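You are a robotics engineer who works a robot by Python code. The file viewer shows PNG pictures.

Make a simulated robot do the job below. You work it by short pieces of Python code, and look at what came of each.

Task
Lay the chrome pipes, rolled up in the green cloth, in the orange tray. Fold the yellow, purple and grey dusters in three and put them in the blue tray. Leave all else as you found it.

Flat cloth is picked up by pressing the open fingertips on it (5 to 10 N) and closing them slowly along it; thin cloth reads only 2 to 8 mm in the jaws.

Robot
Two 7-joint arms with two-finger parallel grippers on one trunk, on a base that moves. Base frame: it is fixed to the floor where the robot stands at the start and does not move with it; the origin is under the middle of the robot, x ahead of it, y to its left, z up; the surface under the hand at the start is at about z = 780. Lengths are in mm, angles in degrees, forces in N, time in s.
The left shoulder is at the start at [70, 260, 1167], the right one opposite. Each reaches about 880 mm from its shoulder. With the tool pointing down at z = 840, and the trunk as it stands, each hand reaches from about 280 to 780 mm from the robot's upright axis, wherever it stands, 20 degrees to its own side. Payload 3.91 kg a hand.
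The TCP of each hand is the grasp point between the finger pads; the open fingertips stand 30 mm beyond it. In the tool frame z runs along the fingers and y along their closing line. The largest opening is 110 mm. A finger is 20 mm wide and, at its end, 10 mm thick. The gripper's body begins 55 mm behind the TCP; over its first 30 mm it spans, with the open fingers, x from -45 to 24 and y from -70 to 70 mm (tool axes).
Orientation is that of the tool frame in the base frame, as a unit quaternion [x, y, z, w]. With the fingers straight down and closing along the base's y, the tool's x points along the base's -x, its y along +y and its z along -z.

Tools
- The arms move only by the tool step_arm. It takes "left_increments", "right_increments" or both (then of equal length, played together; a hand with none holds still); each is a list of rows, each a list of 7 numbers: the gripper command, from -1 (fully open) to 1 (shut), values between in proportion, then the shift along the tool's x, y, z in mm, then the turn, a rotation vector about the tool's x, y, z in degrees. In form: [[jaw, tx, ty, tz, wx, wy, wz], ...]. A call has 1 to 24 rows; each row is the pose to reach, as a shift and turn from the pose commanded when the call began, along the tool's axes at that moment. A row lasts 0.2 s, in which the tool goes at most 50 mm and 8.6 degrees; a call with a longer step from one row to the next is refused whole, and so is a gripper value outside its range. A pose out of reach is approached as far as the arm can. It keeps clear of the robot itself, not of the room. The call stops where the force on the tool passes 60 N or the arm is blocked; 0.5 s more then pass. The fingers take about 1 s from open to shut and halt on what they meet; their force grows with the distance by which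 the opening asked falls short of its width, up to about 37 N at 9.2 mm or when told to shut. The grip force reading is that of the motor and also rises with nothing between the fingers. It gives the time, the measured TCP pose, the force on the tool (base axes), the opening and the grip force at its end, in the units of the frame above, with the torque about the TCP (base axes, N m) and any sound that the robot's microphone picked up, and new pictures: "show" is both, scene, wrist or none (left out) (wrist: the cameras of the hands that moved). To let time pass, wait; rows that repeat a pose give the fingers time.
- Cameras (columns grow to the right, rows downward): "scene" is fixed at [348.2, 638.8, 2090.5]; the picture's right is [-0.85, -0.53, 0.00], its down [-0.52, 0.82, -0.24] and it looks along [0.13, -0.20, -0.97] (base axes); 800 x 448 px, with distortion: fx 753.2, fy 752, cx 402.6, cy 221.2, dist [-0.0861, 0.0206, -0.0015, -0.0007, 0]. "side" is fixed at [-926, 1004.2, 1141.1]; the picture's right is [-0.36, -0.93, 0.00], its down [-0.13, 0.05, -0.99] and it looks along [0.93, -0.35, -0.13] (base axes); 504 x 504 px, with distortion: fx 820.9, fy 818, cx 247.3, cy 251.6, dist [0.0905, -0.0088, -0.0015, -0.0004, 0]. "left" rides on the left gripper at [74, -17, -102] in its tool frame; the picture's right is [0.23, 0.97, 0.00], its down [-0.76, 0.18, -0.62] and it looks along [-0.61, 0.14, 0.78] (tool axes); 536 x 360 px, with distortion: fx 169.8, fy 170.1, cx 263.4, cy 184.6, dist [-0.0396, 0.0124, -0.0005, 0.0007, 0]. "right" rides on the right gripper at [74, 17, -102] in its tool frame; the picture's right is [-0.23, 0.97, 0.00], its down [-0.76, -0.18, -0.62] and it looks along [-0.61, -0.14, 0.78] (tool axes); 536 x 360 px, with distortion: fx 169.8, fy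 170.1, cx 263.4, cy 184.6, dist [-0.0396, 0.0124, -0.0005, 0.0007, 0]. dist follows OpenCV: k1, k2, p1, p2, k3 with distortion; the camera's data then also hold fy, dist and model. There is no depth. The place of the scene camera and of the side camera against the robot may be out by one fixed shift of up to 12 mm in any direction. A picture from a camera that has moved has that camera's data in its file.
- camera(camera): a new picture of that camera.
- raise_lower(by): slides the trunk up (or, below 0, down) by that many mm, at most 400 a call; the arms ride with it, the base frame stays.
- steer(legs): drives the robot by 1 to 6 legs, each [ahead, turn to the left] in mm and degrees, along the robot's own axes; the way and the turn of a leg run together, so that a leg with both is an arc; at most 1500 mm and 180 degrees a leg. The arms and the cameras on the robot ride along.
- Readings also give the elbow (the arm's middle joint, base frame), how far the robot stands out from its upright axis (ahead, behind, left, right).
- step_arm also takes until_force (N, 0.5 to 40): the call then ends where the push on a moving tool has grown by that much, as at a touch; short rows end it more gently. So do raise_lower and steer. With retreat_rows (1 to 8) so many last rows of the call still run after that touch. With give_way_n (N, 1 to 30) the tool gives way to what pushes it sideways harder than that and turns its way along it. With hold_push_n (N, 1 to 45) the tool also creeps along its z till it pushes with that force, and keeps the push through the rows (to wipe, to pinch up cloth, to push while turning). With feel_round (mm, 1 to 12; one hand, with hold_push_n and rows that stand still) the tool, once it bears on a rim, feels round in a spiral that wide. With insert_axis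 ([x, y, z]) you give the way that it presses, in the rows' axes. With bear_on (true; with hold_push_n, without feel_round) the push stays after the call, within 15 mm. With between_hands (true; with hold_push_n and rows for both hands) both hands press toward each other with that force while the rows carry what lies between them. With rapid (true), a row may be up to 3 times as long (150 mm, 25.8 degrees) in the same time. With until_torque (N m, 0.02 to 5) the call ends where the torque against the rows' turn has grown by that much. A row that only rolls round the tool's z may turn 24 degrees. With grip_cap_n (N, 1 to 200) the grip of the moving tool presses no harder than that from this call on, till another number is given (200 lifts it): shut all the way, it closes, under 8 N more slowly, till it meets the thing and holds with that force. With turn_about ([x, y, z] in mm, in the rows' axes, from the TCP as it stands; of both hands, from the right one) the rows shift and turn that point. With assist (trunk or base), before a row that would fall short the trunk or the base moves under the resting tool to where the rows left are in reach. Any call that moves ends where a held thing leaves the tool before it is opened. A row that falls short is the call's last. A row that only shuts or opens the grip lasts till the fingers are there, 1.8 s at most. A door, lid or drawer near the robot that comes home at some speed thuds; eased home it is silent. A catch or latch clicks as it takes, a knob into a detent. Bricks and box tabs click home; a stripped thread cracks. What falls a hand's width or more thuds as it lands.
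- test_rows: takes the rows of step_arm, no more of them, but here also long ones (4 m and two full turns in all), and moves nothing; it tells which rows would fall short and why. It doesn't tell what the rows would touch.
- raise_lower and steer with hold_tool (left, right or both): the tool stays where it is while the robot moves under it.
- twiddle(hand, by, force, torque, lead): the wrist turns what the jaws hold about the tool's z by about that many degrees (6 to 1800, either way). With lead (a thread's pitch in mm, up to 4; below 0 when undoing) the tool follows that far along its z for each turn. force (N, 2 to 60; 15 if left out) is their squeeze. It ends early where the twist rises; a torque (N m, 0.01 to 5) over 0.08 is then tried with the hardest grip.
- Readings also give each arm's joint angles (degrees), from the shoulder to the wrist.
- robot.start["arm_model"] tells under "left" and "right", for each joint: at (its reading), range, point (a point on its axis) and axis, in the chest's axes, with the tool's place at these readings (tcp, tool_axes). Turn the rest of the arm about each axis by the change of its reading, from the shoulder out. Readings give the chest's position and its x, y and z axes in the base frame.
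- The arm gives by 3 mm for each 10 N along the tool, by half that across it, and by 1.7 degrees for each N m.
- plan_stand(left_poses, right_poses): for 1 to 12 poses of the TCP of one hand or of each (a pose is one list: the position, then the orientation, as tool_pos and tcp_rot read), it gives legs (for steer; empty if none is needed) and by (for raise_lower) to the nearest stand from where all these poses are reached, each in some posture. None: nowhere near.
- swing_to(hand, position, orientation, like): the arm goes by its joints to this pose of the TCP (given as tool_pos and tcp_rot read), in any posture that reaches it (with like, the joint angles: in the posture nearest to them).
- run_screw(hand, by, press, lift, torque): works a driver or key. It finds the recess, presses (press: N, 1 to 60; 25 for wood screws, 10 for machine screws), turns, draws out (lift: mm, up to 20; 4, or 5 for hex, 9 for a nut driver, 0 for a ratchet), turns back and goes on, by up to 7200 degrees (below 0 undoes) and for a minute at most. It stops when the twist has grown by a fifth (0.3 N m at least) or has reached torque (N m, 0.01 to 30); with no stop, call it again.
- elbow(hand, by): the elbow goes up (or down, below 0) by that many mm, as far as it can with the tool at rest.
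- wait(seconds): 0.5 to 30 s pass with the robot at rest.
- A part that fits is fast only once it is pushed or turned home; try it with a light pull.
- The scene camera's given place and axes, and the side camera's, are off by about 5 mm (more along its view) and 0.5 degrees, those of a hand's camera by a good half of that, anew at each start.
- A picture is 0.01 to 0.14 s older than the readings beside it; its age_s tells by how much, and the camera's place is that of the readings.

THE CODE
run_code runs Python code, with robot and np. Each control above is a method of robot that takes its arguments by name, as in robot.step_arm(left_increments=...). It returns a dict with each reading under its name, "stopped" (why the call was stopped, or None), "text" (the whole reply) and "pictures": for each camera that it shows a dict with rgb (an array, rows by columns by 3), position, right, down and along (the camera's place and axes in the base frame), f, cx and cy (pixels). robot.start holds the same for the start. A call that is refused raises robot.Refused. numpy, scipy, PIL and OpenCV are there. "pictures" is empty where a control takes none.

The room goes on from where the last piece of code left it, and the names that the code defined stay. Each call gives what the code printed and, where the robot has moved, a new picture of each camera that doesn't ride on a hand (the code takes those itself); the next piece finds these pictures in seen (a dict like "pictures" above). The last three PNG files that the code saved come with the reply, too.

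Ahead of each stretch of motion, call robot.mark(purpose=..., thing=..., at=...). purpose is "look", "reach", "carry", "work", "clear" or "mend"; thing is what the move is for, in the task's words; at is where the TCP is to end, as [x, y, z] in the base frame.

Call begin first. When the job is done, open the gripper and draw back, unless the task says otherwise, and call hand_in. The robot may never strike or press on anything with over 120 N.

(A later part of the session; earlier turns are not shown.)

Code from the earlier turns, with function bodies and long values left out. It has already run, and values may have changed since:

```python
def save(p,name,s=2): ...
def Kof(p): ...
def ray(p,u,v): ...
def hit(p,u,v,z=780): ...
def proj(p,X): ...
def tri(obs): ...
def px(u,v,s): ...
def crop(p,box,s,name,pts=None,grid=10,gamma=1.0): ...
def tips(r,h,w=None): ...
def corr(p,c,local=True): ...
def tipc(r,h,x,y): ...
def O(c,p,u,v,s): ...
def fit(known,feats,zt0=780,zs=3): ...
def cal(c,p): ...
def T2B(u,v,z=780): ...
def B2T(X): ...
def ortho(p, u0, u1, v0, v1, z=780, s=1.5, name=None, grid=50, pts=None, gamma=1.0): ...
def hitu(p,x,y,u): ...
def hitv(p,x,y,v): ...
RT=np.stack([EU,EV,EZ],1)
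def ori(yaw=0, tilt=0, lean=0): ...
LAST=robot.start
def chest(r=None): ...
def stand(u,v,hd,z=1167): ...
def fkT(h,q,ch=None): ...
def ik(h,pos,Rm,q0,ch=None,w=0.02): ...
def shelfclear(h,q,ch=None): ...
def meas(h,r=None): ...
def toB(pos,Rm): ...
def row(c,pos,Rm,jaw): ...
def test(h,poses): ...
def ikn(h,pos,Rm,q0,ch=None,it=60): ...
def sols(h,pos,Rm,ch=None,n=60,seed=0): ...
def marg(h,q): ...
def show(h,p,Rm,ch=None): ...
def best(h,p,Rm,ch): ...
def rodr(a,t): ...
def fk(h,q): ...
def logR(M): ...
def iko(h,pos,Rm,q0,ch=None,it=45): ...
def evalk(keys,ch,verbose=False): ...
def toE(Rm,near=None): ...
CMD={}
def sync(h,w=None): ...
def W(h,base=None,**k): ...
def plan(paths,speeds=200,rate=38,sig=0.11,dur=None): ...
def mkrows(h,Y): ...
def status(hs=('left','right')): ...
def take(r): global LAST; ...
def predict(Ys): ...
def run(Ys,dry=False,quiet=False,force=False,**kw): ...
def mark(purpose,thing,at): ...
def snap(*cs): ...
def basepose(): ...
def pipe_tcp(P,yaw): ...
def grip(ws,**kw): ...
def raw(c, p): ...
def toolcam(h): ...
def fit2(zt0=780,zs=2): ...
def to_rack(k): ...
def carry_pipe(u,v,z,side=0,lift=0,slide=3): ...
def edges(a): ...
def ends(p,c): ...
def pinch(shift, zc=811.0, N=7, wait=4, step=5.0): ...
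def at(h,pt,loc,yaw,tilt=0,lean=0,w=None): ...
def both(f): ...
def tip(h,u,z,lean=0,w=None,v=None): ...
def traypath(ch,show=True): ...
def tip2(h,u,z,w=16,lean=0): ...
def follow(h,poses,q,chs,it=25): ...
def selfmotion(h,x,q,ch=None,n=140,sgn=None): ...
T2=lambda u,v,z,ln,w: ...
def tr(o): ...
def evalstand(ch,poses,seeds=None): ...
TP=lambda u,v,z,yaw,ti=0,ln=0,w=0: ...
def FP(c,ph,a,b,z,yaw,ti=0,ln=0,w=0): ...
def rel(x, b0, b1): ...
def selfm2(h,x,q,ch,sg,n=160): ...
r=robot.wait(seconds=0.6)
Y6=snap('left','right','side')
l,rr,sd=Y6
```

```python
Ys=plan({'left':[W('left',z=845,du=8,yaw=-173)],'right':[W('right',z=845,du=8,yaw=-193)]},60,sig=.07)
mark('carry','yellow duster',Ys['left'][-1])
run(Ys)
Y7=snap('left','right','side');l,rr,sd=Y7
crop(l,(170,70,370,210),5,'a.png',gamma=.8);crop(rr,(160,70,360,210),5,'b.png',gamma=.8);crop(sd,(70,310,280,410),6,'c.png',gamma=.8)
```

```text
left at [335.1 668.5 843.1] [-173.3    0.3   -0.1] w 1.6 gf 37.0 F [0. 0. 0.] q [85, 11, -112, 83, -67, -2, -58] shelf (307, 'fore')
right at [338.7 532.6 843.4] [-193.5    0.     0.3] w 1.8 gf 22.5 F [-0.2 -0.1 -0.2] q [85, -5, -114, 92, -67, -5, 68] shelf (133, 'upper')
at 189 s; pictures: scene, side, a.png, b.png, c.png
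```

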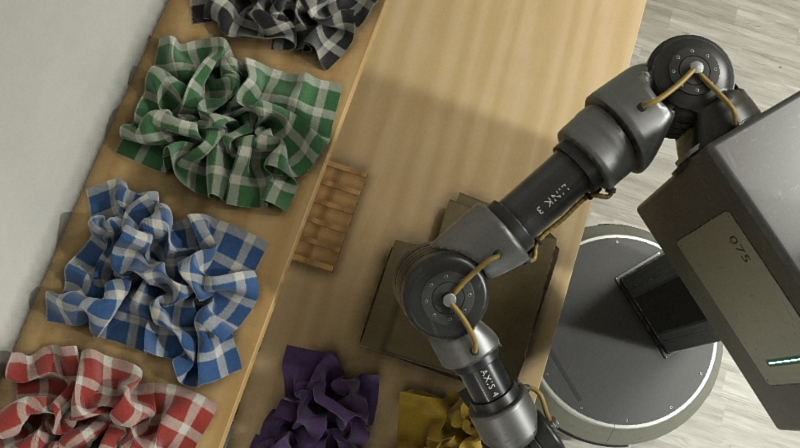

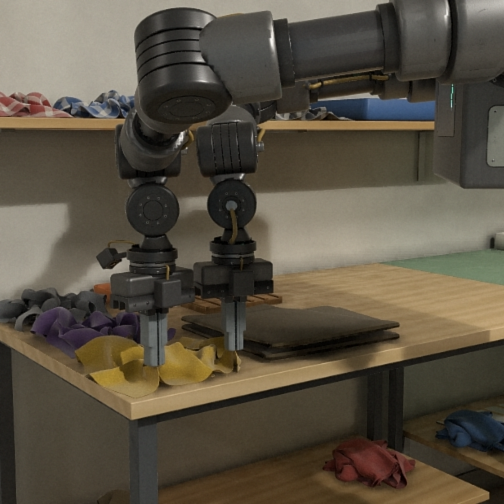

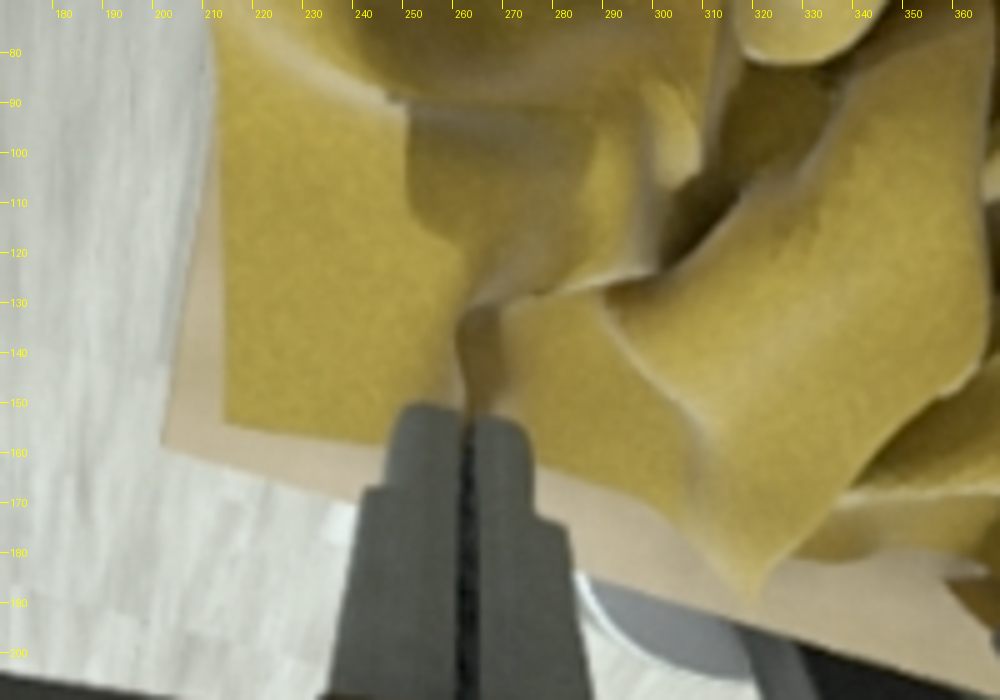

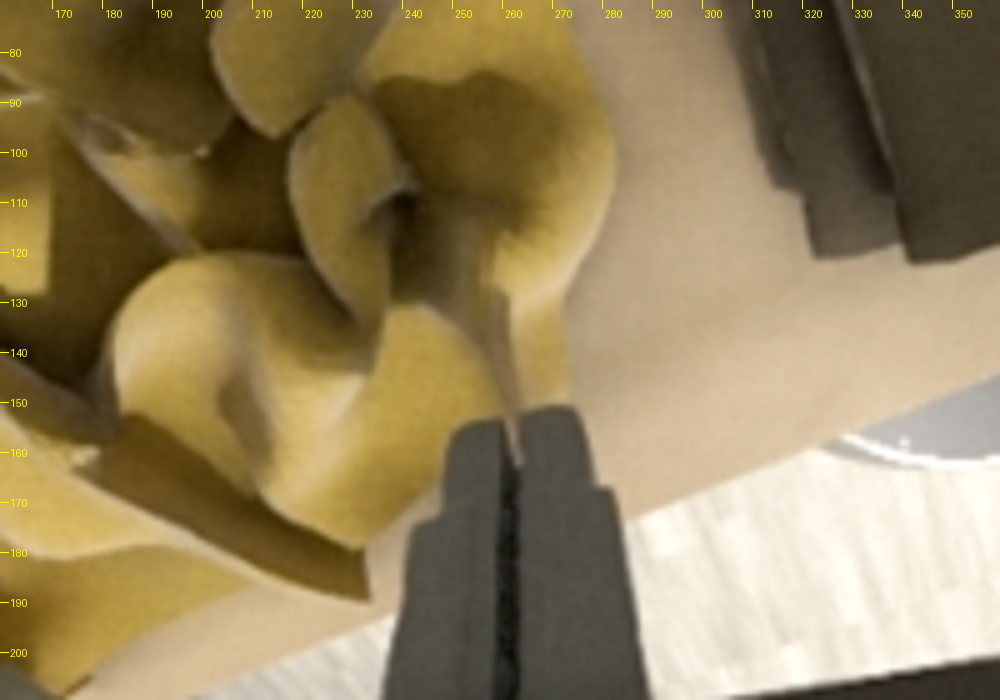

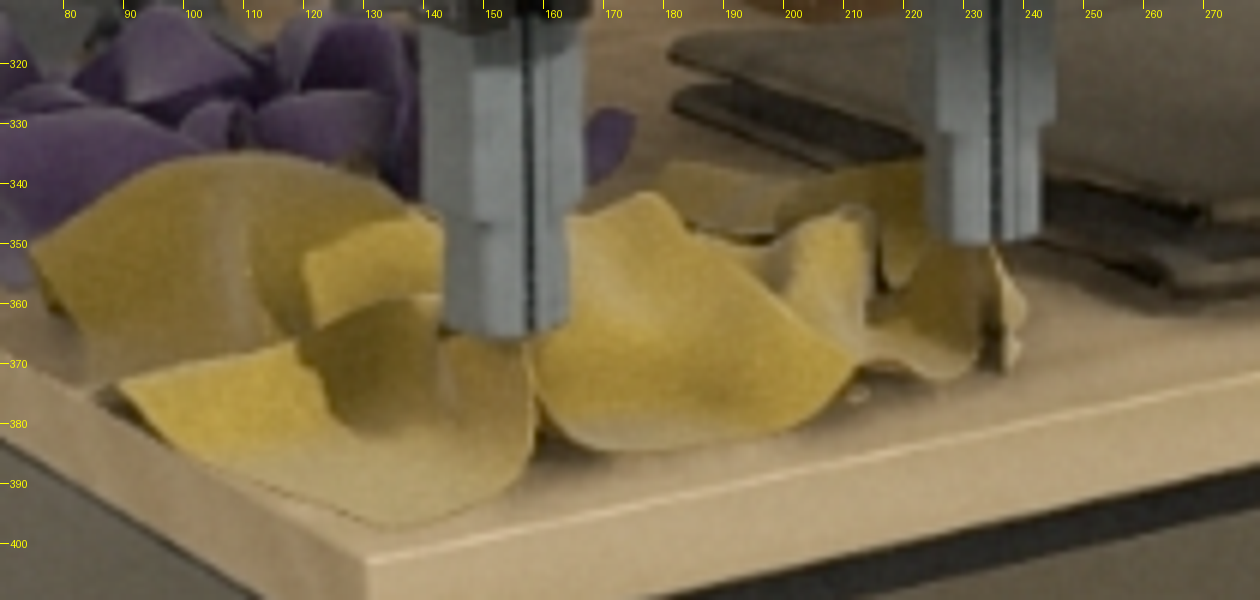

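```python
def tip(h,x=None):
    x=CMD[h] if x is None else x
    return x[:3]+ori(*x[3:6])@np.array([0,0,30.])
def pair(cu,cv,z,ph=0,ti=0,sep=200,w=0,toe=0,ln=0,yaw=-180):
    e=np.array([-np.sin(np.radians(ph)),np.cos(np.radians(ph))])
    return {h:TP(cu+s*sep/2*e[0],cv+s*sep/2*e[1],z,yaw+ph+s*toe,ti,s*ln,w) for h,s in (('left',1),('right',-1))}
def pplan(ps,*a,**k): return plan({h:[p[h] for p in ps] for h in ('left','right')},*a,**k)
sync('left',0);sync('right',0)
print(tip('left'),tip('right'))
ps=[pair(365,598,900,5,-3,150),pair(380,590,1000,22,-12,156),pair(384,578,1070,45,-22,158),pair(380,565,1115,68,-30,158)]
Ys=pplan(ps,170,rate=36)
run(Ys,dry=True)
```

```text
[334.9 668.6 813.1] [338.7 532.4 813.4]
 predict left 15 rows; shelf (302, 'j5') (302, 'j5') margin 17 end q [ 140.   -4. -117.  127.  -63.    7.   53.]
 predict right 15 rows; shelf (127, 'upper') (138, 'upper') margin 17 end q [ 130.   15. -115.  125.  -56.   -6.   -1.]
  every row is in reach
at 189 s; pictures: scene, side
```

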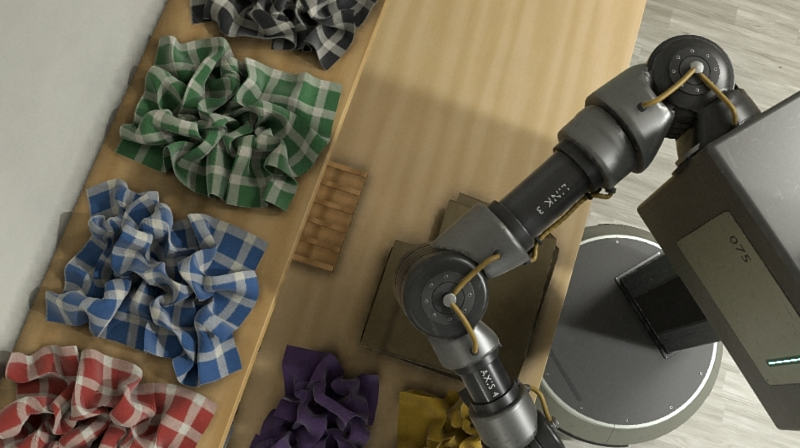

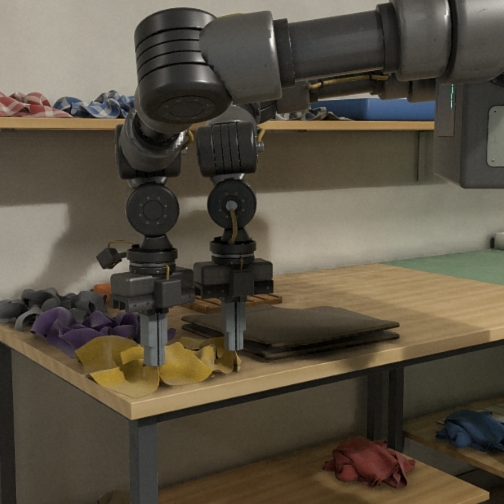

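```python
mark('carry','yellow duster',Ys['left'][-1])
run(Ys)
Y8=snap('left','right','side');l,rr,sd=Y8
save(l,'a.png');save(rr,'b.png');crop(sd,(60,100,300,400),4,'c.png',gamma=.8)
```

```text
left at [ 301.7  581.  1141.2] [-112.   -30.1   -0.2] w 1.6 gf 36.8 F [ 0.2  0.  -0.2] q [137, -3, -114, 127, -68, 7, 53] shelf (332, 'body')
right at [ 448.4  523.  1141. ] [-111.7  -30.    -0.1] w 1.8 gf 21.3 F [-0.6 -0.3  0.1] q [126, 16, -110, 124, -61, -6, -3] shelf (185, 'body')
at 193 s; pictures: scene, side, a.png, b.png, c.png
```

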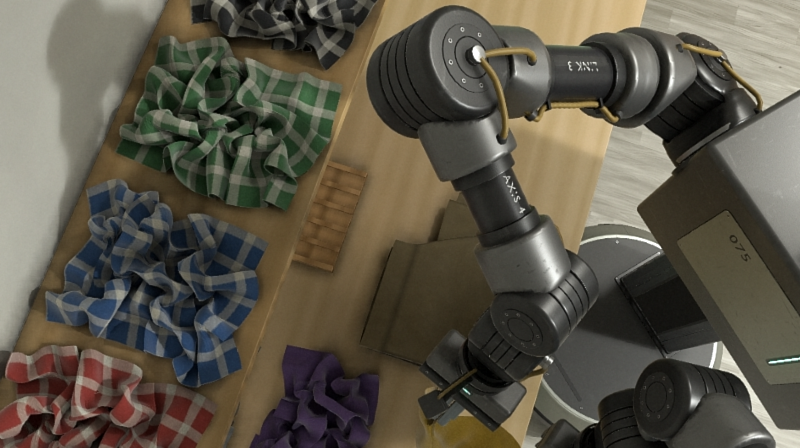

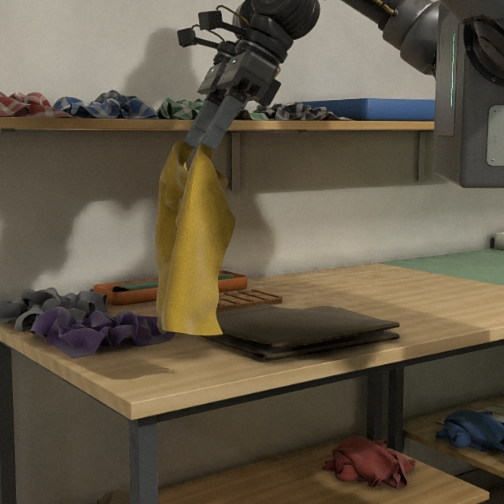

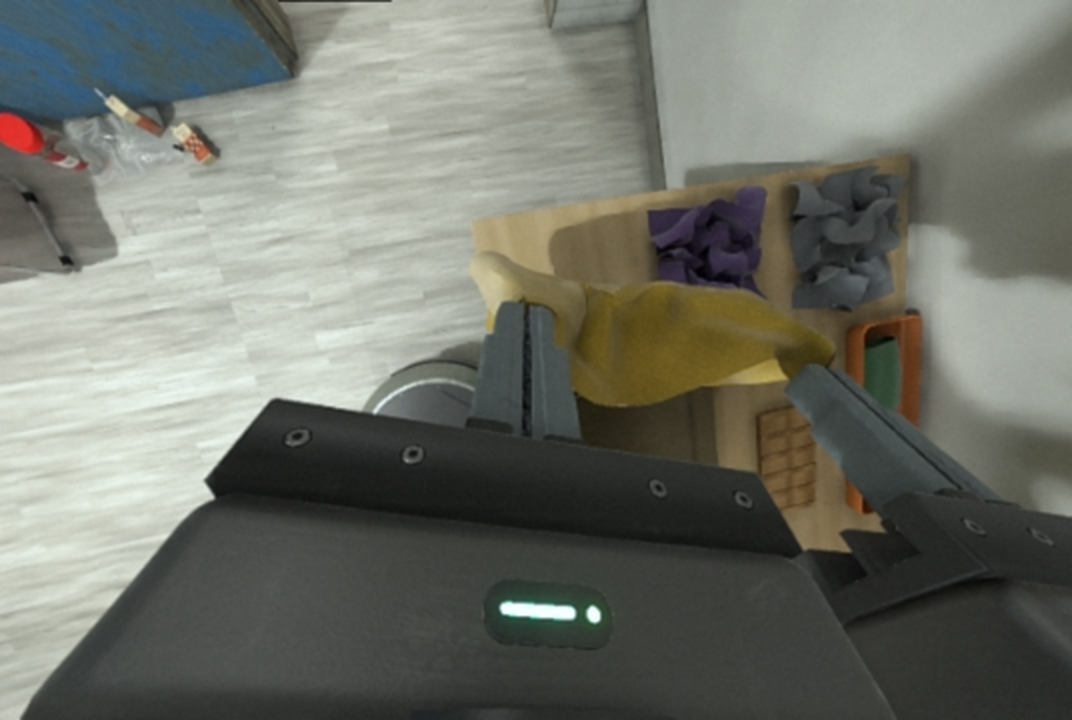

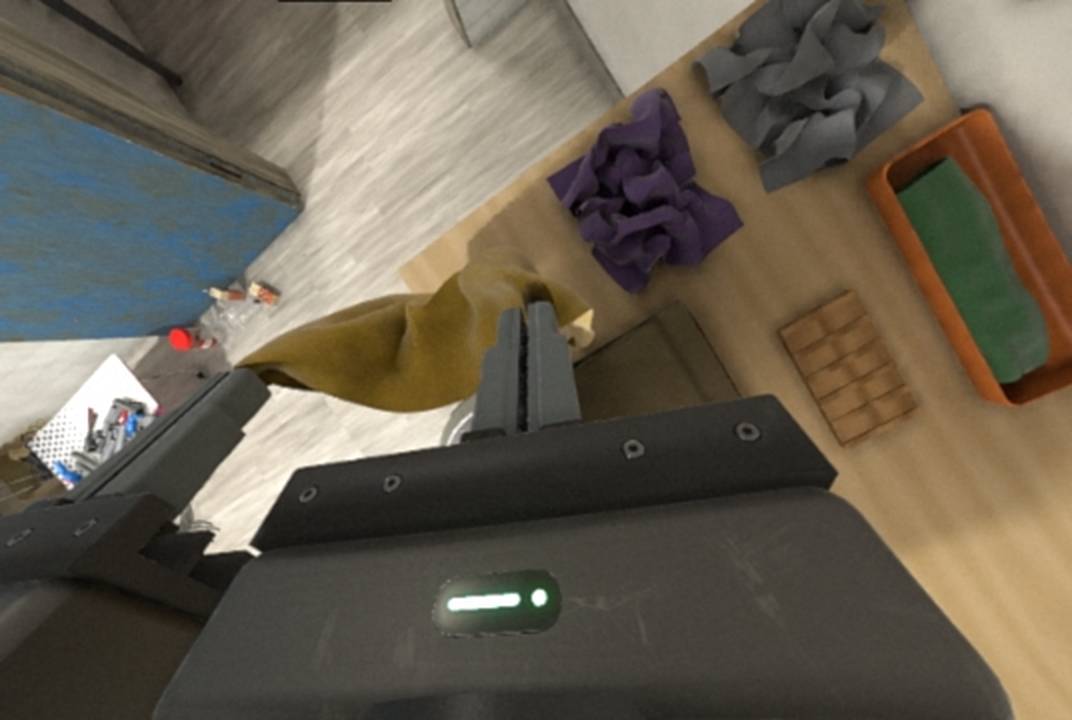

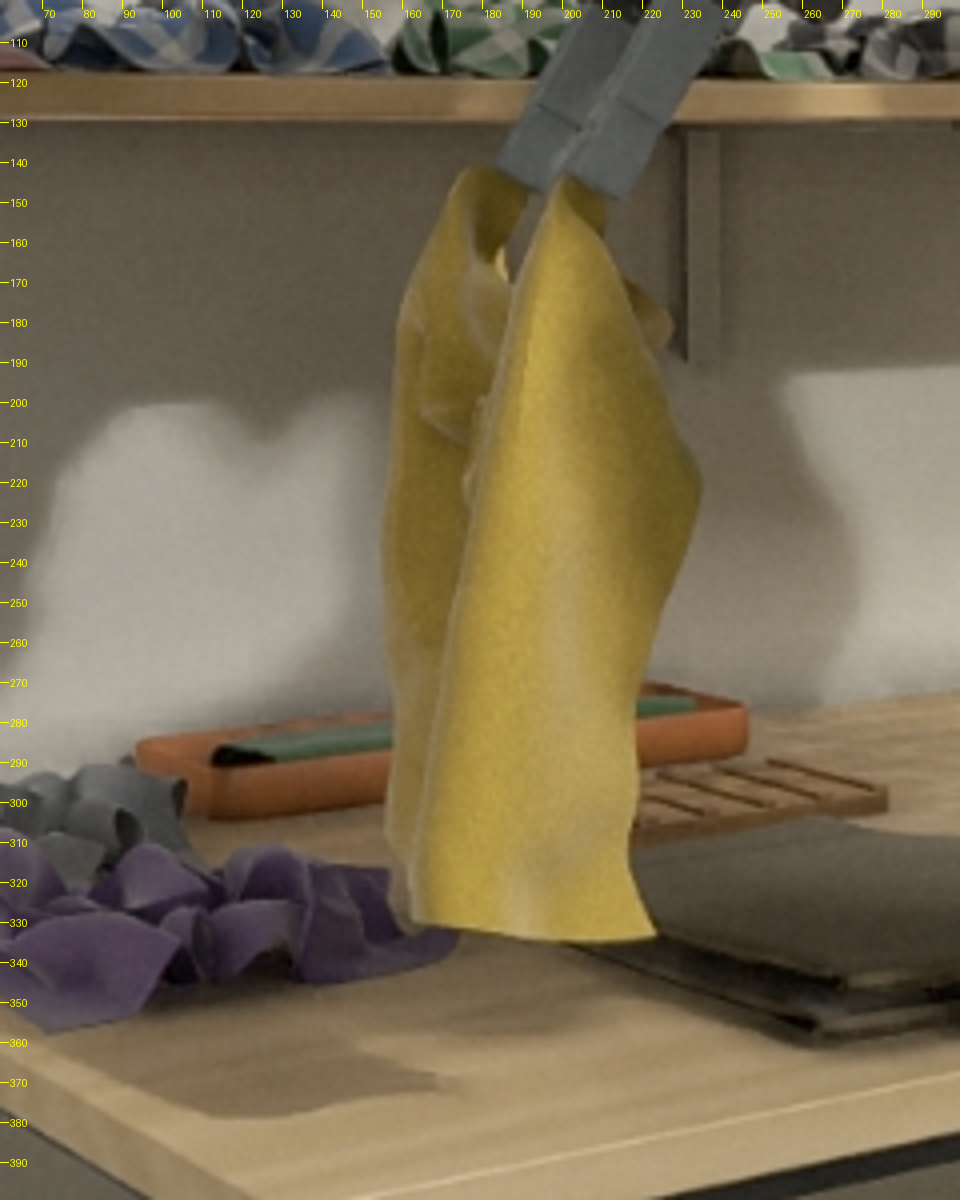

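```python
bp=basepose();mark('carry','yellow duster',rel(CMD['left'],bp,(bp[0],bp[1],-20)))
r=robot.steer(legs=[[0,float(-20-bp[2])]]);take(r);print(r['stopped'],basepose());sync('left',0);sync('right',0);status()
Y9=snap('left','right','side','scene');l,rr,sd,sc=Y9
save(l,'a.png');save(rr,'b.png');crop(sd,(280,100,504,380),4,'c.png',gamma=.8)
```

```text
None [ 56.  204.3 -19.8]
left at [ 499.2  120.4 1140.6] [-179.7  -29.9   -0.1] w 1.6 gf 36.9 F [ 0.1 -0.  -0.1] q [137, -3, -114, 127, -68, 7, 53] shelf (203, 'wrist')
right at [ 501.3  -36.5 1141.1] [-179.2  -29.9   -0.1] w 1.8 gf 22.5 F [-0.5  0.4 -0.1] q [126, 16, -110, 124, -61, -6, -3] shelf (201, 'wrist')
at 197 s; pictures: scene, side, a.png, b.png, c.png
```

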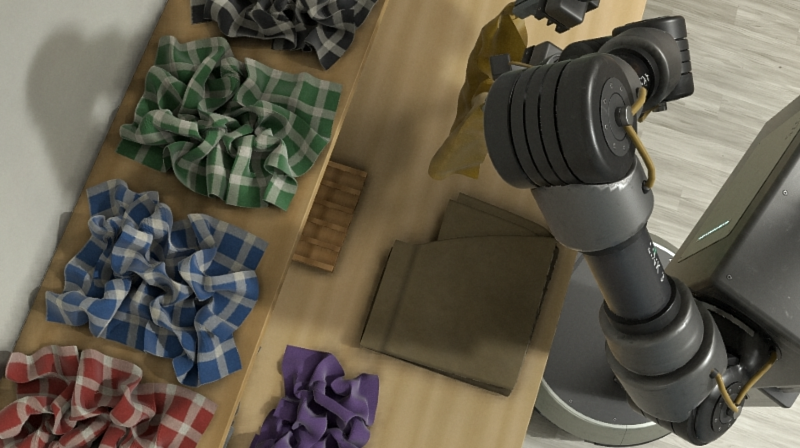

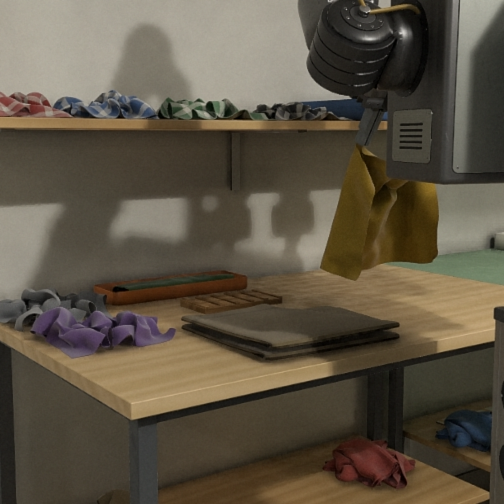

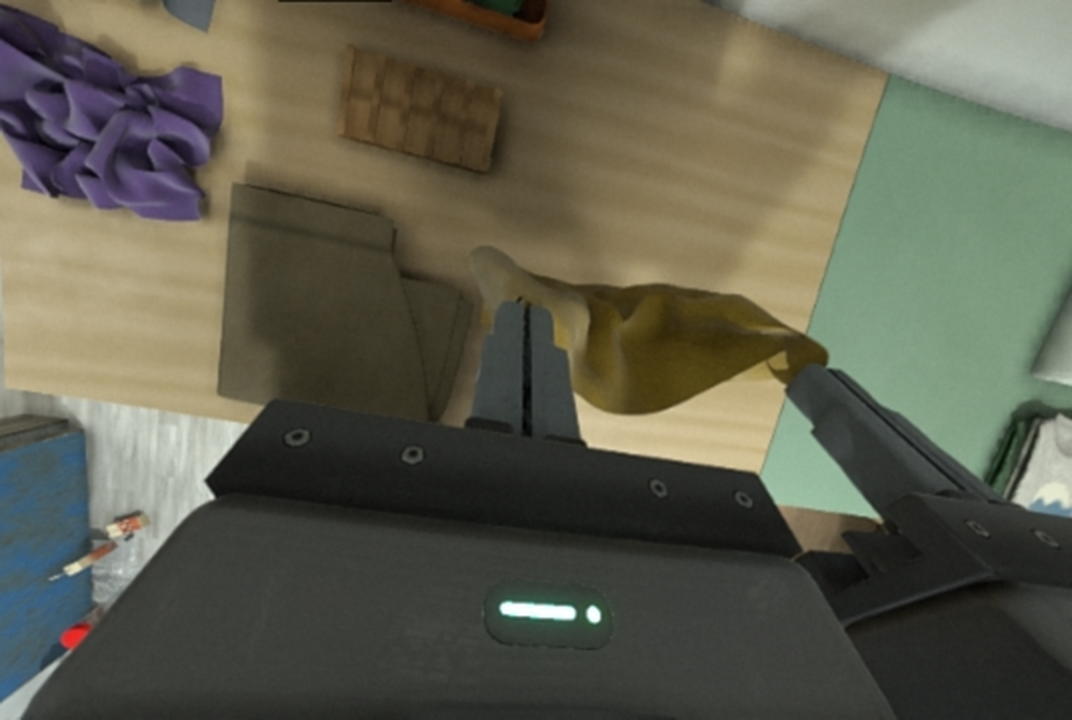

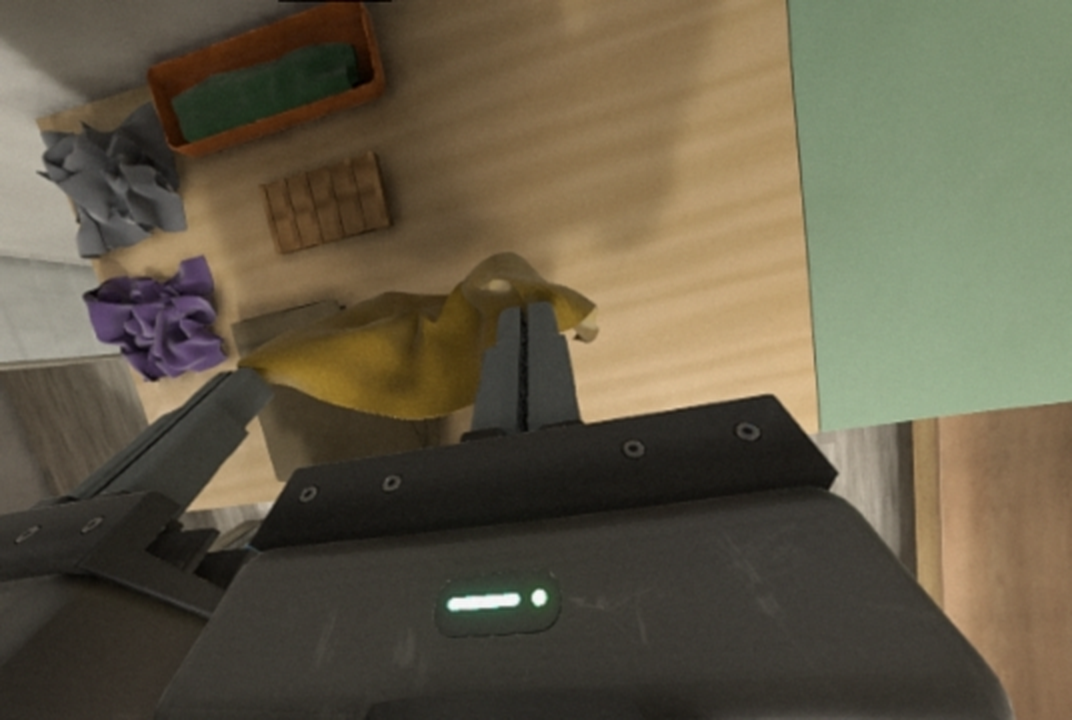

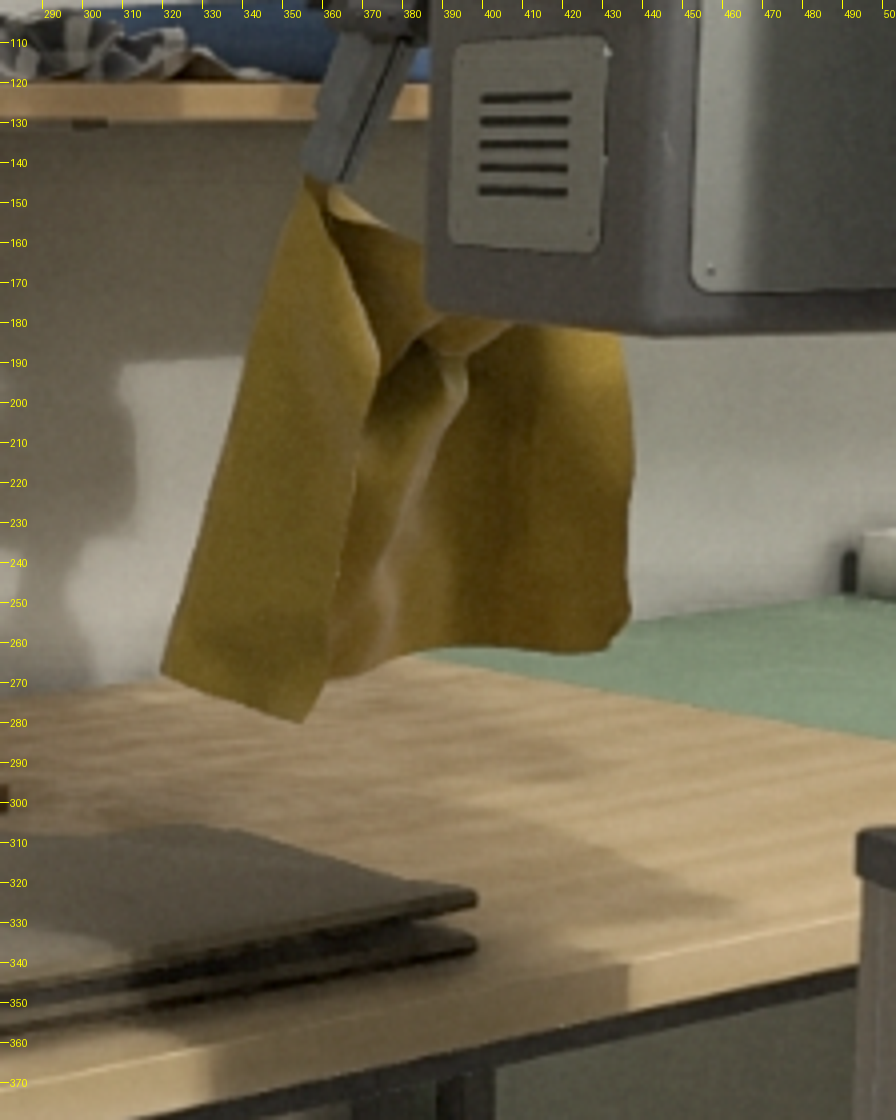

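```python
def curve3(pa,ca,pb,cb,n=200):
    # match two image polylines of one edge by the epipolar gap
    from scipy.interpolate import splprep,splev
    def dense(c):
        c=np.array(c,float);t,_=splprep(c.T,s=0,k=min(3,len(c)-1));return np.array(splev(np.linspace(0,1,n),t)).T
    return dense(ca),dense(cb)
crop(l,(220,110,430,220),6,'a.png',gamma=.7);crop(rr,(105,110,315,220),6,'b.png',gamma=.7);crop(sc,(400,0,560,200),6,'c.png',gamma=.6)
print(tr([(l,*px(625,413,2)),(rr,*px(420,418,2))]))
for x,y in ((355,280),(320,268),(431,262),(437,252),(374,190)): print((x,y),[hitu(sd,x,y,u).round() for u in (440,490,540)])
```

```text
(array([ 474.,   45., 1083.]), [0.6, 0.6])
(355, 280) [array([440., 197., 868.]), array([490., 151., 856.]), array([540., 105., 844.])]
(320, 268) [array([440., 280., 898.]), array([490., 238., 887.]), array([540., 196., 876.])]
(431, 262) [array([440.,   0., 883.]), array([490., -55., 871.]), array([ 540., -110.,  860.])]
(437, 252) [array([440., -16., 901.]), array([490., -71., 891.]), array([ 540., -127.,  880.])]
(374, 190) [array([ 440.,  155., 1030.]), array([ 490.,  107., 1025.]), array([ 540.,   59., 1020.])]
at 197 s; pictures: a.png, b.png, c.png
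```

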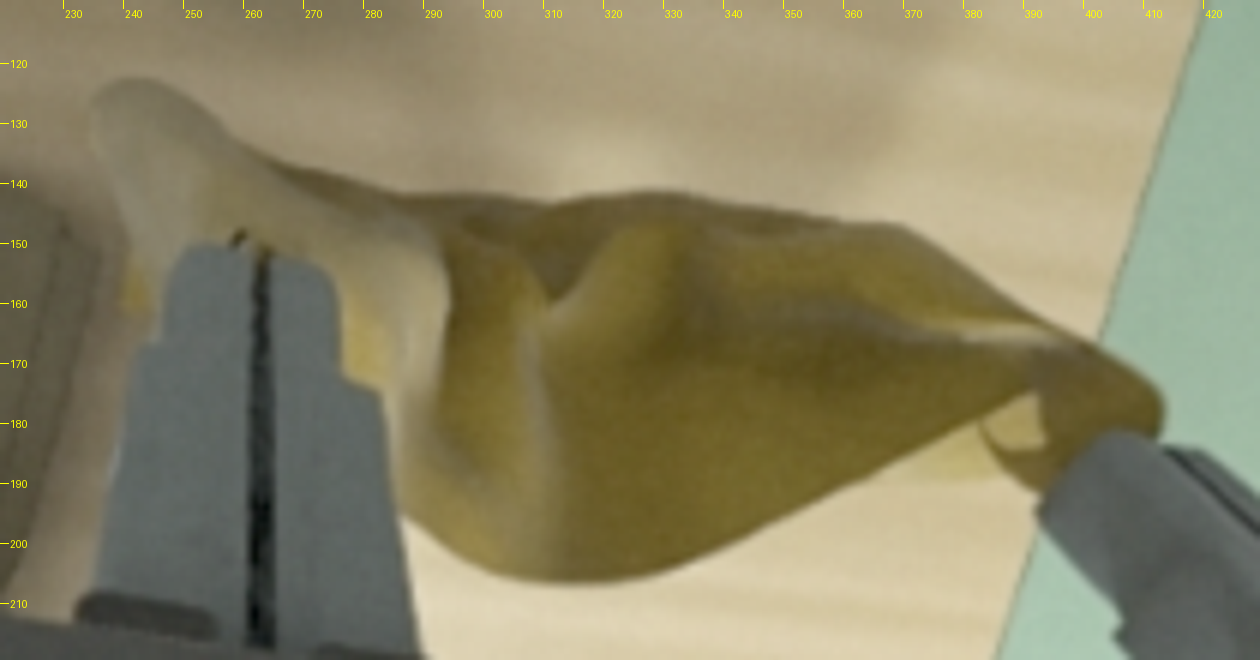

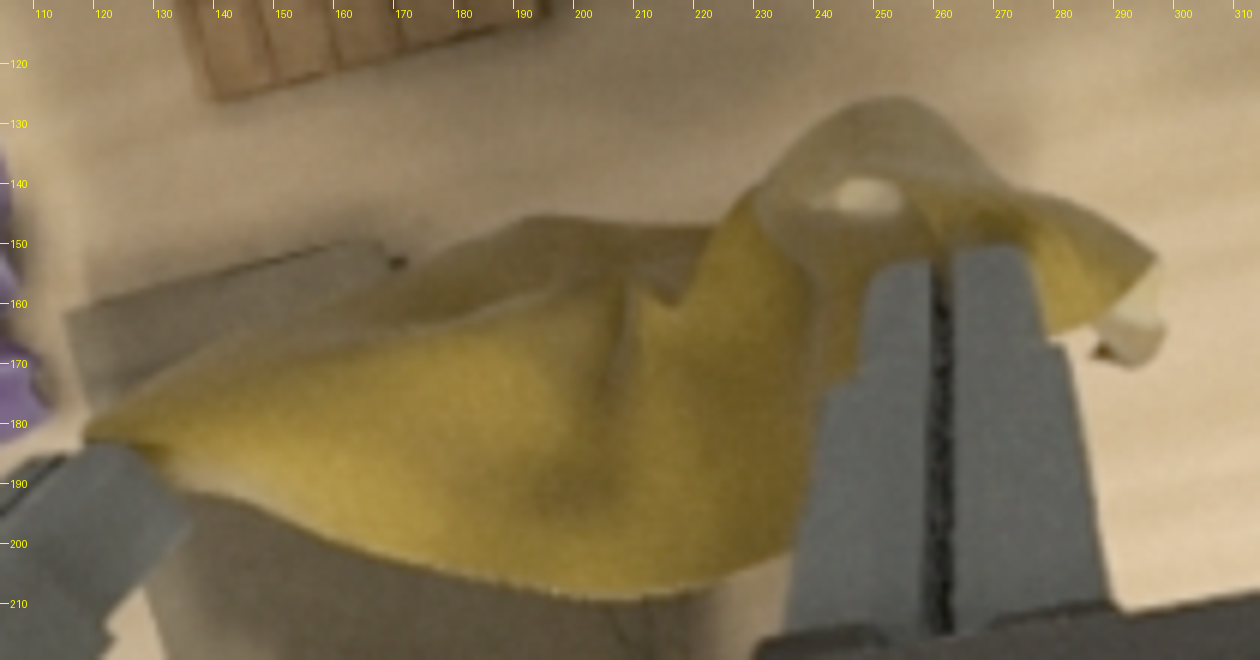

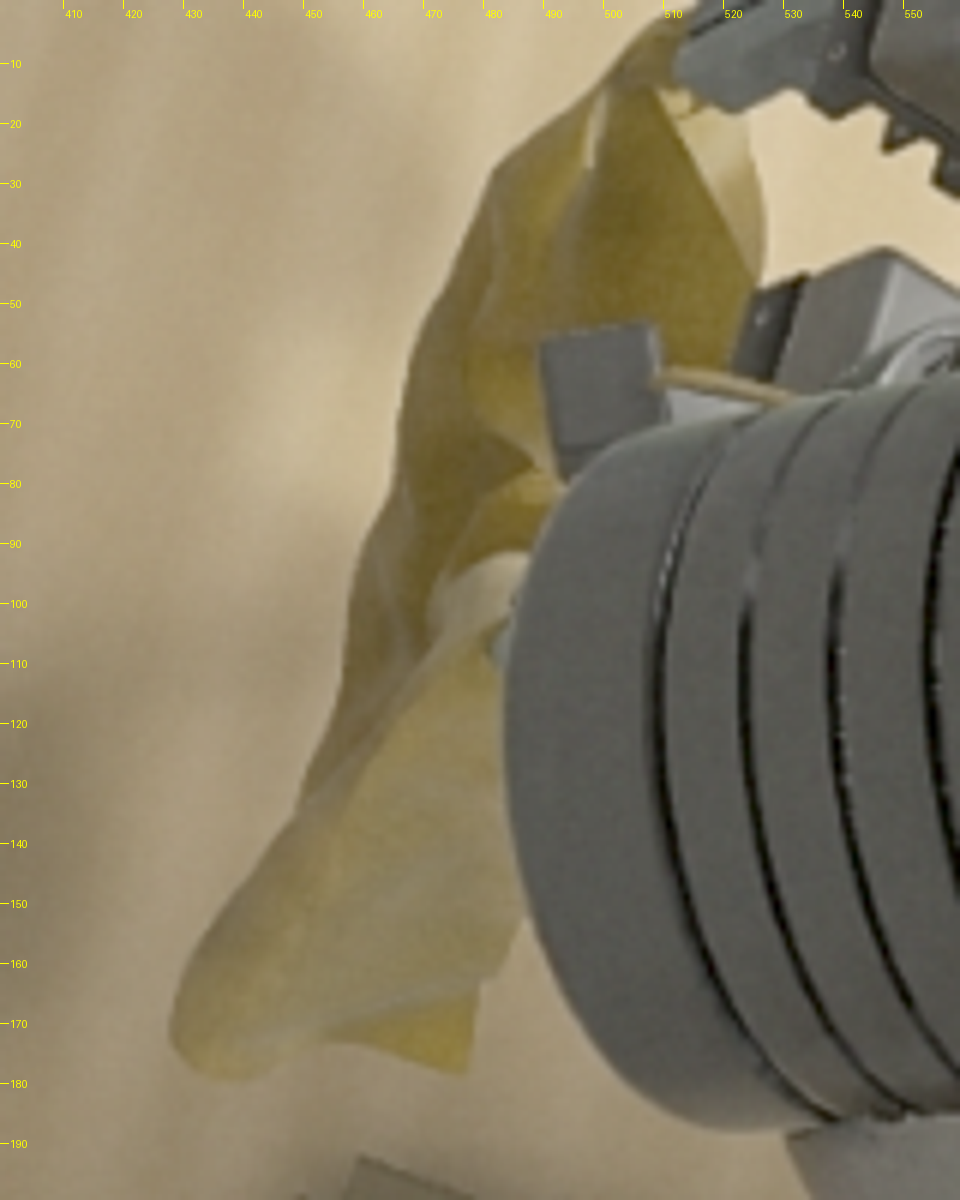

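```python
print('BL',tr([(sd,355,280),(sc,477.5,178)]),'ridge',tr([(sd,320,268),(sc,433,177)]))
print('BR',tr([(sd,431,262),(rr,288,169)]),tr([(sd,437,252),(rr,298,164)]))
print('TL?',tr([(sd,374,190),(sc,481,162)]))
ch=chest()
for nm,(cu,z,ti) in dict(a=(340,1080,0),a2=(370,1080,-15),a3=(400,1060,-20),b=(450,950,0),c=(560,850,0),d=(640,1060,-45),e=(670,1050,-50)).items():
    print(nm,evalstand(ch,pair(cu,-45,z,0,ti,195)),evalstand((ch[0]+[0,0,150],ch[1]),pair(cu,-45,z,0,ti,195)))
```

```text
BL (array([501., 140., 853.]), [0.9, 0.9]) ridge (array([573., 167., 869.]), [1.0, 1.0])
BR (array([489., -56., 872.]), [1.7, 1.7]) (array([496., -80., 889.]), [0.8, 0.8])
TL? (array([ 485.,  147., 1021.]), [26.3, 26.3])
a ((14, 306), (7, 311), 195) ((9, 282), (9, 311), 195)
a2 ((8, 315), (1, 315), 195) ((1, 314), (4, 315), 195)
a3 ((6, 295), (3, 295), 195) ((0, 295), (9, 295), 193)
b ((18, 168), (23, 194), 195) ((17, 159), (24, 189), 195)
c ((22, 90), (23, 92), 188) ((19, 78), (26, 86), 192)
d ((11, 103), (34, 103), 194) ((9, 103), (44, 103), 186)
e ((11, 81), (38, 81), 191) ((8, 81), (51, 81), 183)
at 197 s; pictures: none, as the robot has not moved
```

```python
ps=[pair(525,5,1095,0,-30,172,toe=-22),pair(535,-20,1075,0,-30,183,toe=-45)]
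Ys=pplan(ps,120,rate=36)
run(Ys,dry=True)
mark('carry','yellow duster',Ys['left'][-1])
run(Ys)
Y10=snap('left','right','side','scene');l,rr,sd,sc=Y10
crop(l,(150,40,450,260),4,'a.png',gamma=.7);crop(rr,(80,40,380,260),4,'b.png',gamma=.7);crop(sd,(280,100,504,380),4,'c.png',gamma=.8)
```

```text
predict left 8 rows; shelf (136, 'body') (136, 'body') margin 16 end q [ 125.   10. -115.  126.  -55.  -12.   -1.]
 predict right 8 rows; shelf (136, 'body') (136, 'body') margin 20 end q [ 113.   37. -109.  110.  -49.   10.  -77.]
  every row is in reach
left at [ 524.5   82.6 1100.8] [-225.   -30.3   -0.1] w 1.6 gf 37.1 F [ 0.2 -0.1 -0.3] q [125, 10, -115, 126, -55, -13, -1] shelf (137, 'body')
right at [ 524.5 -122.  1101.4] [-135.2  -30.    -0.1] w 1.8 gf 22.3 F [-1.6  0.1 -0.3] q [116, 36, -114, 110, -45, 11, -76] shelf (136, 'body')
at 202 s; pictures: scene, side, a.png, b.png, c.png
```

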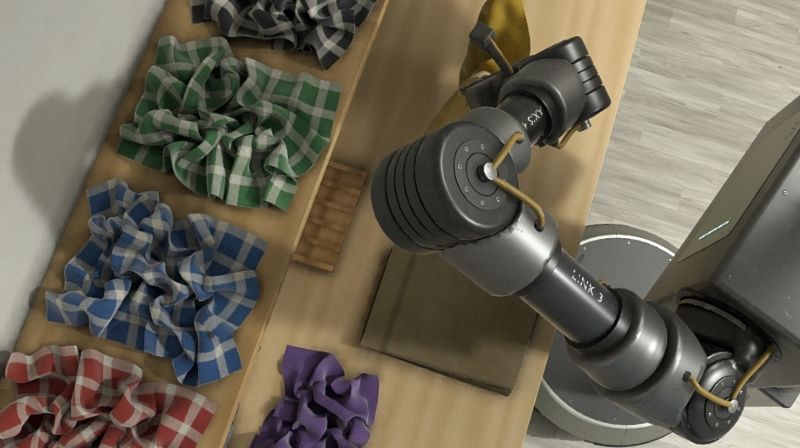

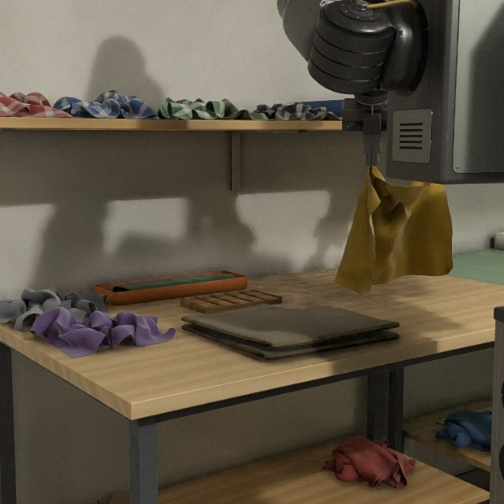

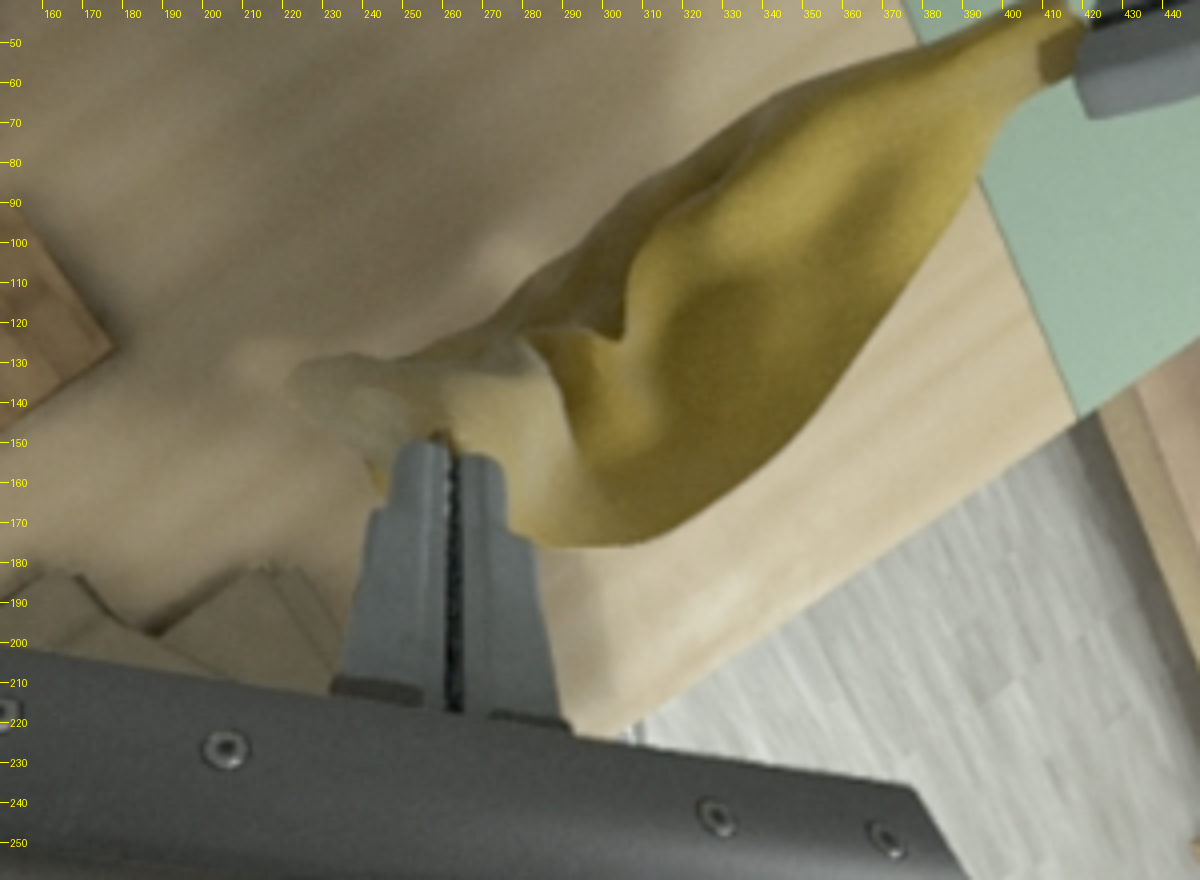

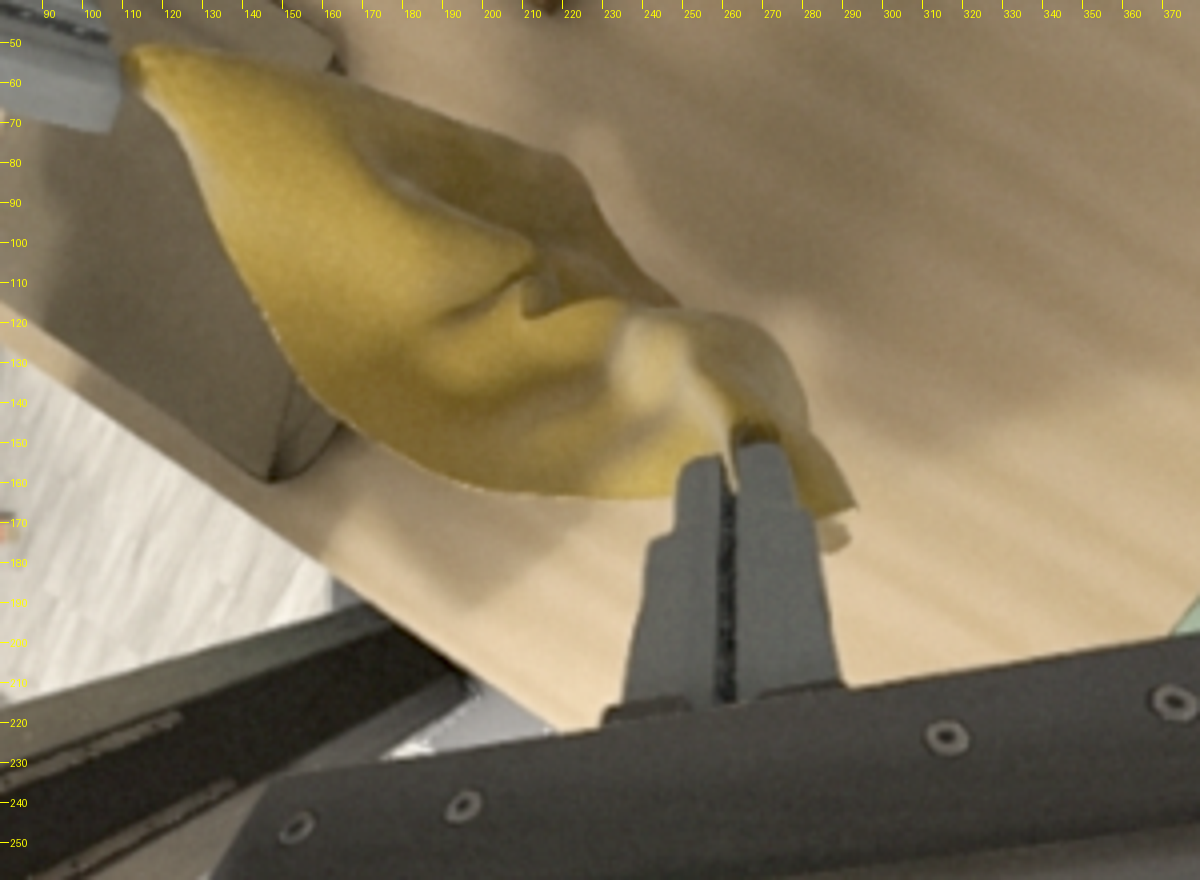

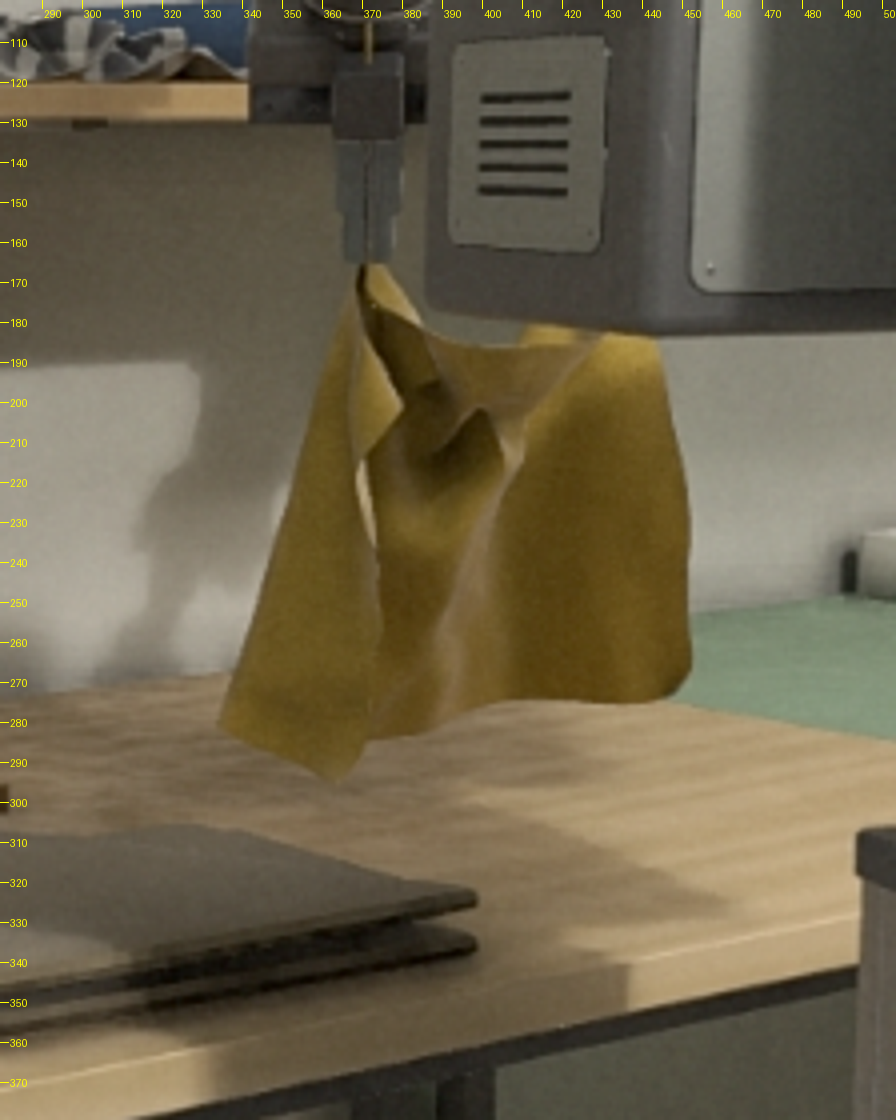

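```python
l9,r9,sd9,sc9=Y9
pts=[(477.5,178),(455,172),(438,179),(428,170),(434,152),(448,134),(456,112),(458,95),(465,78),(467,62),(474,46),(482,27),(500,12)]
for z in (870,):
    Q=np.array([B2T(hit(sc9,x,y,z)) for x,y in pts]);print(Q.round());print(proj(sd9,(RT@Q.T).T).round());print(np.cumsum(np.linalg.norm(np.diff(Q,axis=0),axis=1)).round())
# top hem, by epipolar matching of the two hand cameras
ca=[(277,172),(285,175.5),(305,176),(325,166),(345,151),(365,126),(385,97),(398,74),(408,62)]
cb=np.array([(115,62),(125,77),(133,100),(143,118),(155,137),(175,152),(195,161),(220,164),(247,164)],float)
from scipy.interpolate import splprep,splev
cbd=np.array(splev(np.linspace(0,1,150),splprep(cb.T,s=0)[0])).T
for a in ca:
    res=[tri([(l,*a),(rr,*b)]) for b in cbd];e=np.array([x[1][0] for x in res]);i=e.argmin();print(a,cbd[i].round(),B2T(res[i][0]).round(),e[i])
```

```text
[[ 500.  145.  870.]
 [ 539.  147.  870.]
 [ 563.  167.  870.]
 [ 584.  157.  870.]
 [ 584.  123.  870.]
 [ 571.   85.  870.]
 [ 569.   42.  870.]
 [ 575.   11.  870.]
 [ 573.  -24.  870.]
 [ 578.  -54.  870.]
 [ 575.  -88.  870.]
 [ 572. -128.  870.]
 [ 550. -167.  870.]]
[[354. 272.]
 [340. 269.]
 [324. 268.]
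 [321. 266.]
 [334. 265.]
 [352. 264.]
 [369. 262.]
 [378. 260.]
 [391. 259.]
 [399. 257.]
 [411. 256.]
 [426. 255.]
 [446. 254.]]
[ 39.  71.  94. 128. 168. 211. 243. 278. 309. 342. 383. 428.]
(277, 172) [130.  93.] [ 513.   61. 1050.] 0.0
(285, 175.5) [135. 104.] [ 504.   55. 1045.] 0.1
(305, 176) [148. 127.] [ 488.   34. 1039.] 0.1
(325, 166) [151. 132.] [ 491.   15. 1056.] 0.1
(345, 151) [150. 130.] [ 499.   -1. 1078.] 0.1
(365, 126) [140. 113.] [ 515.   -9. 1105.] 0.0
(385, 97) [130.  90.] [ 528.  -14. 1125.] 0.1
(398, 74) [123.  73.] [ 537.  -17. 1136.] 0.0
(408, 62) [117.  64.] [ 540.  -19. 1142.] 0.0
at 202 s; pictures: none, as the robot has not moved
```

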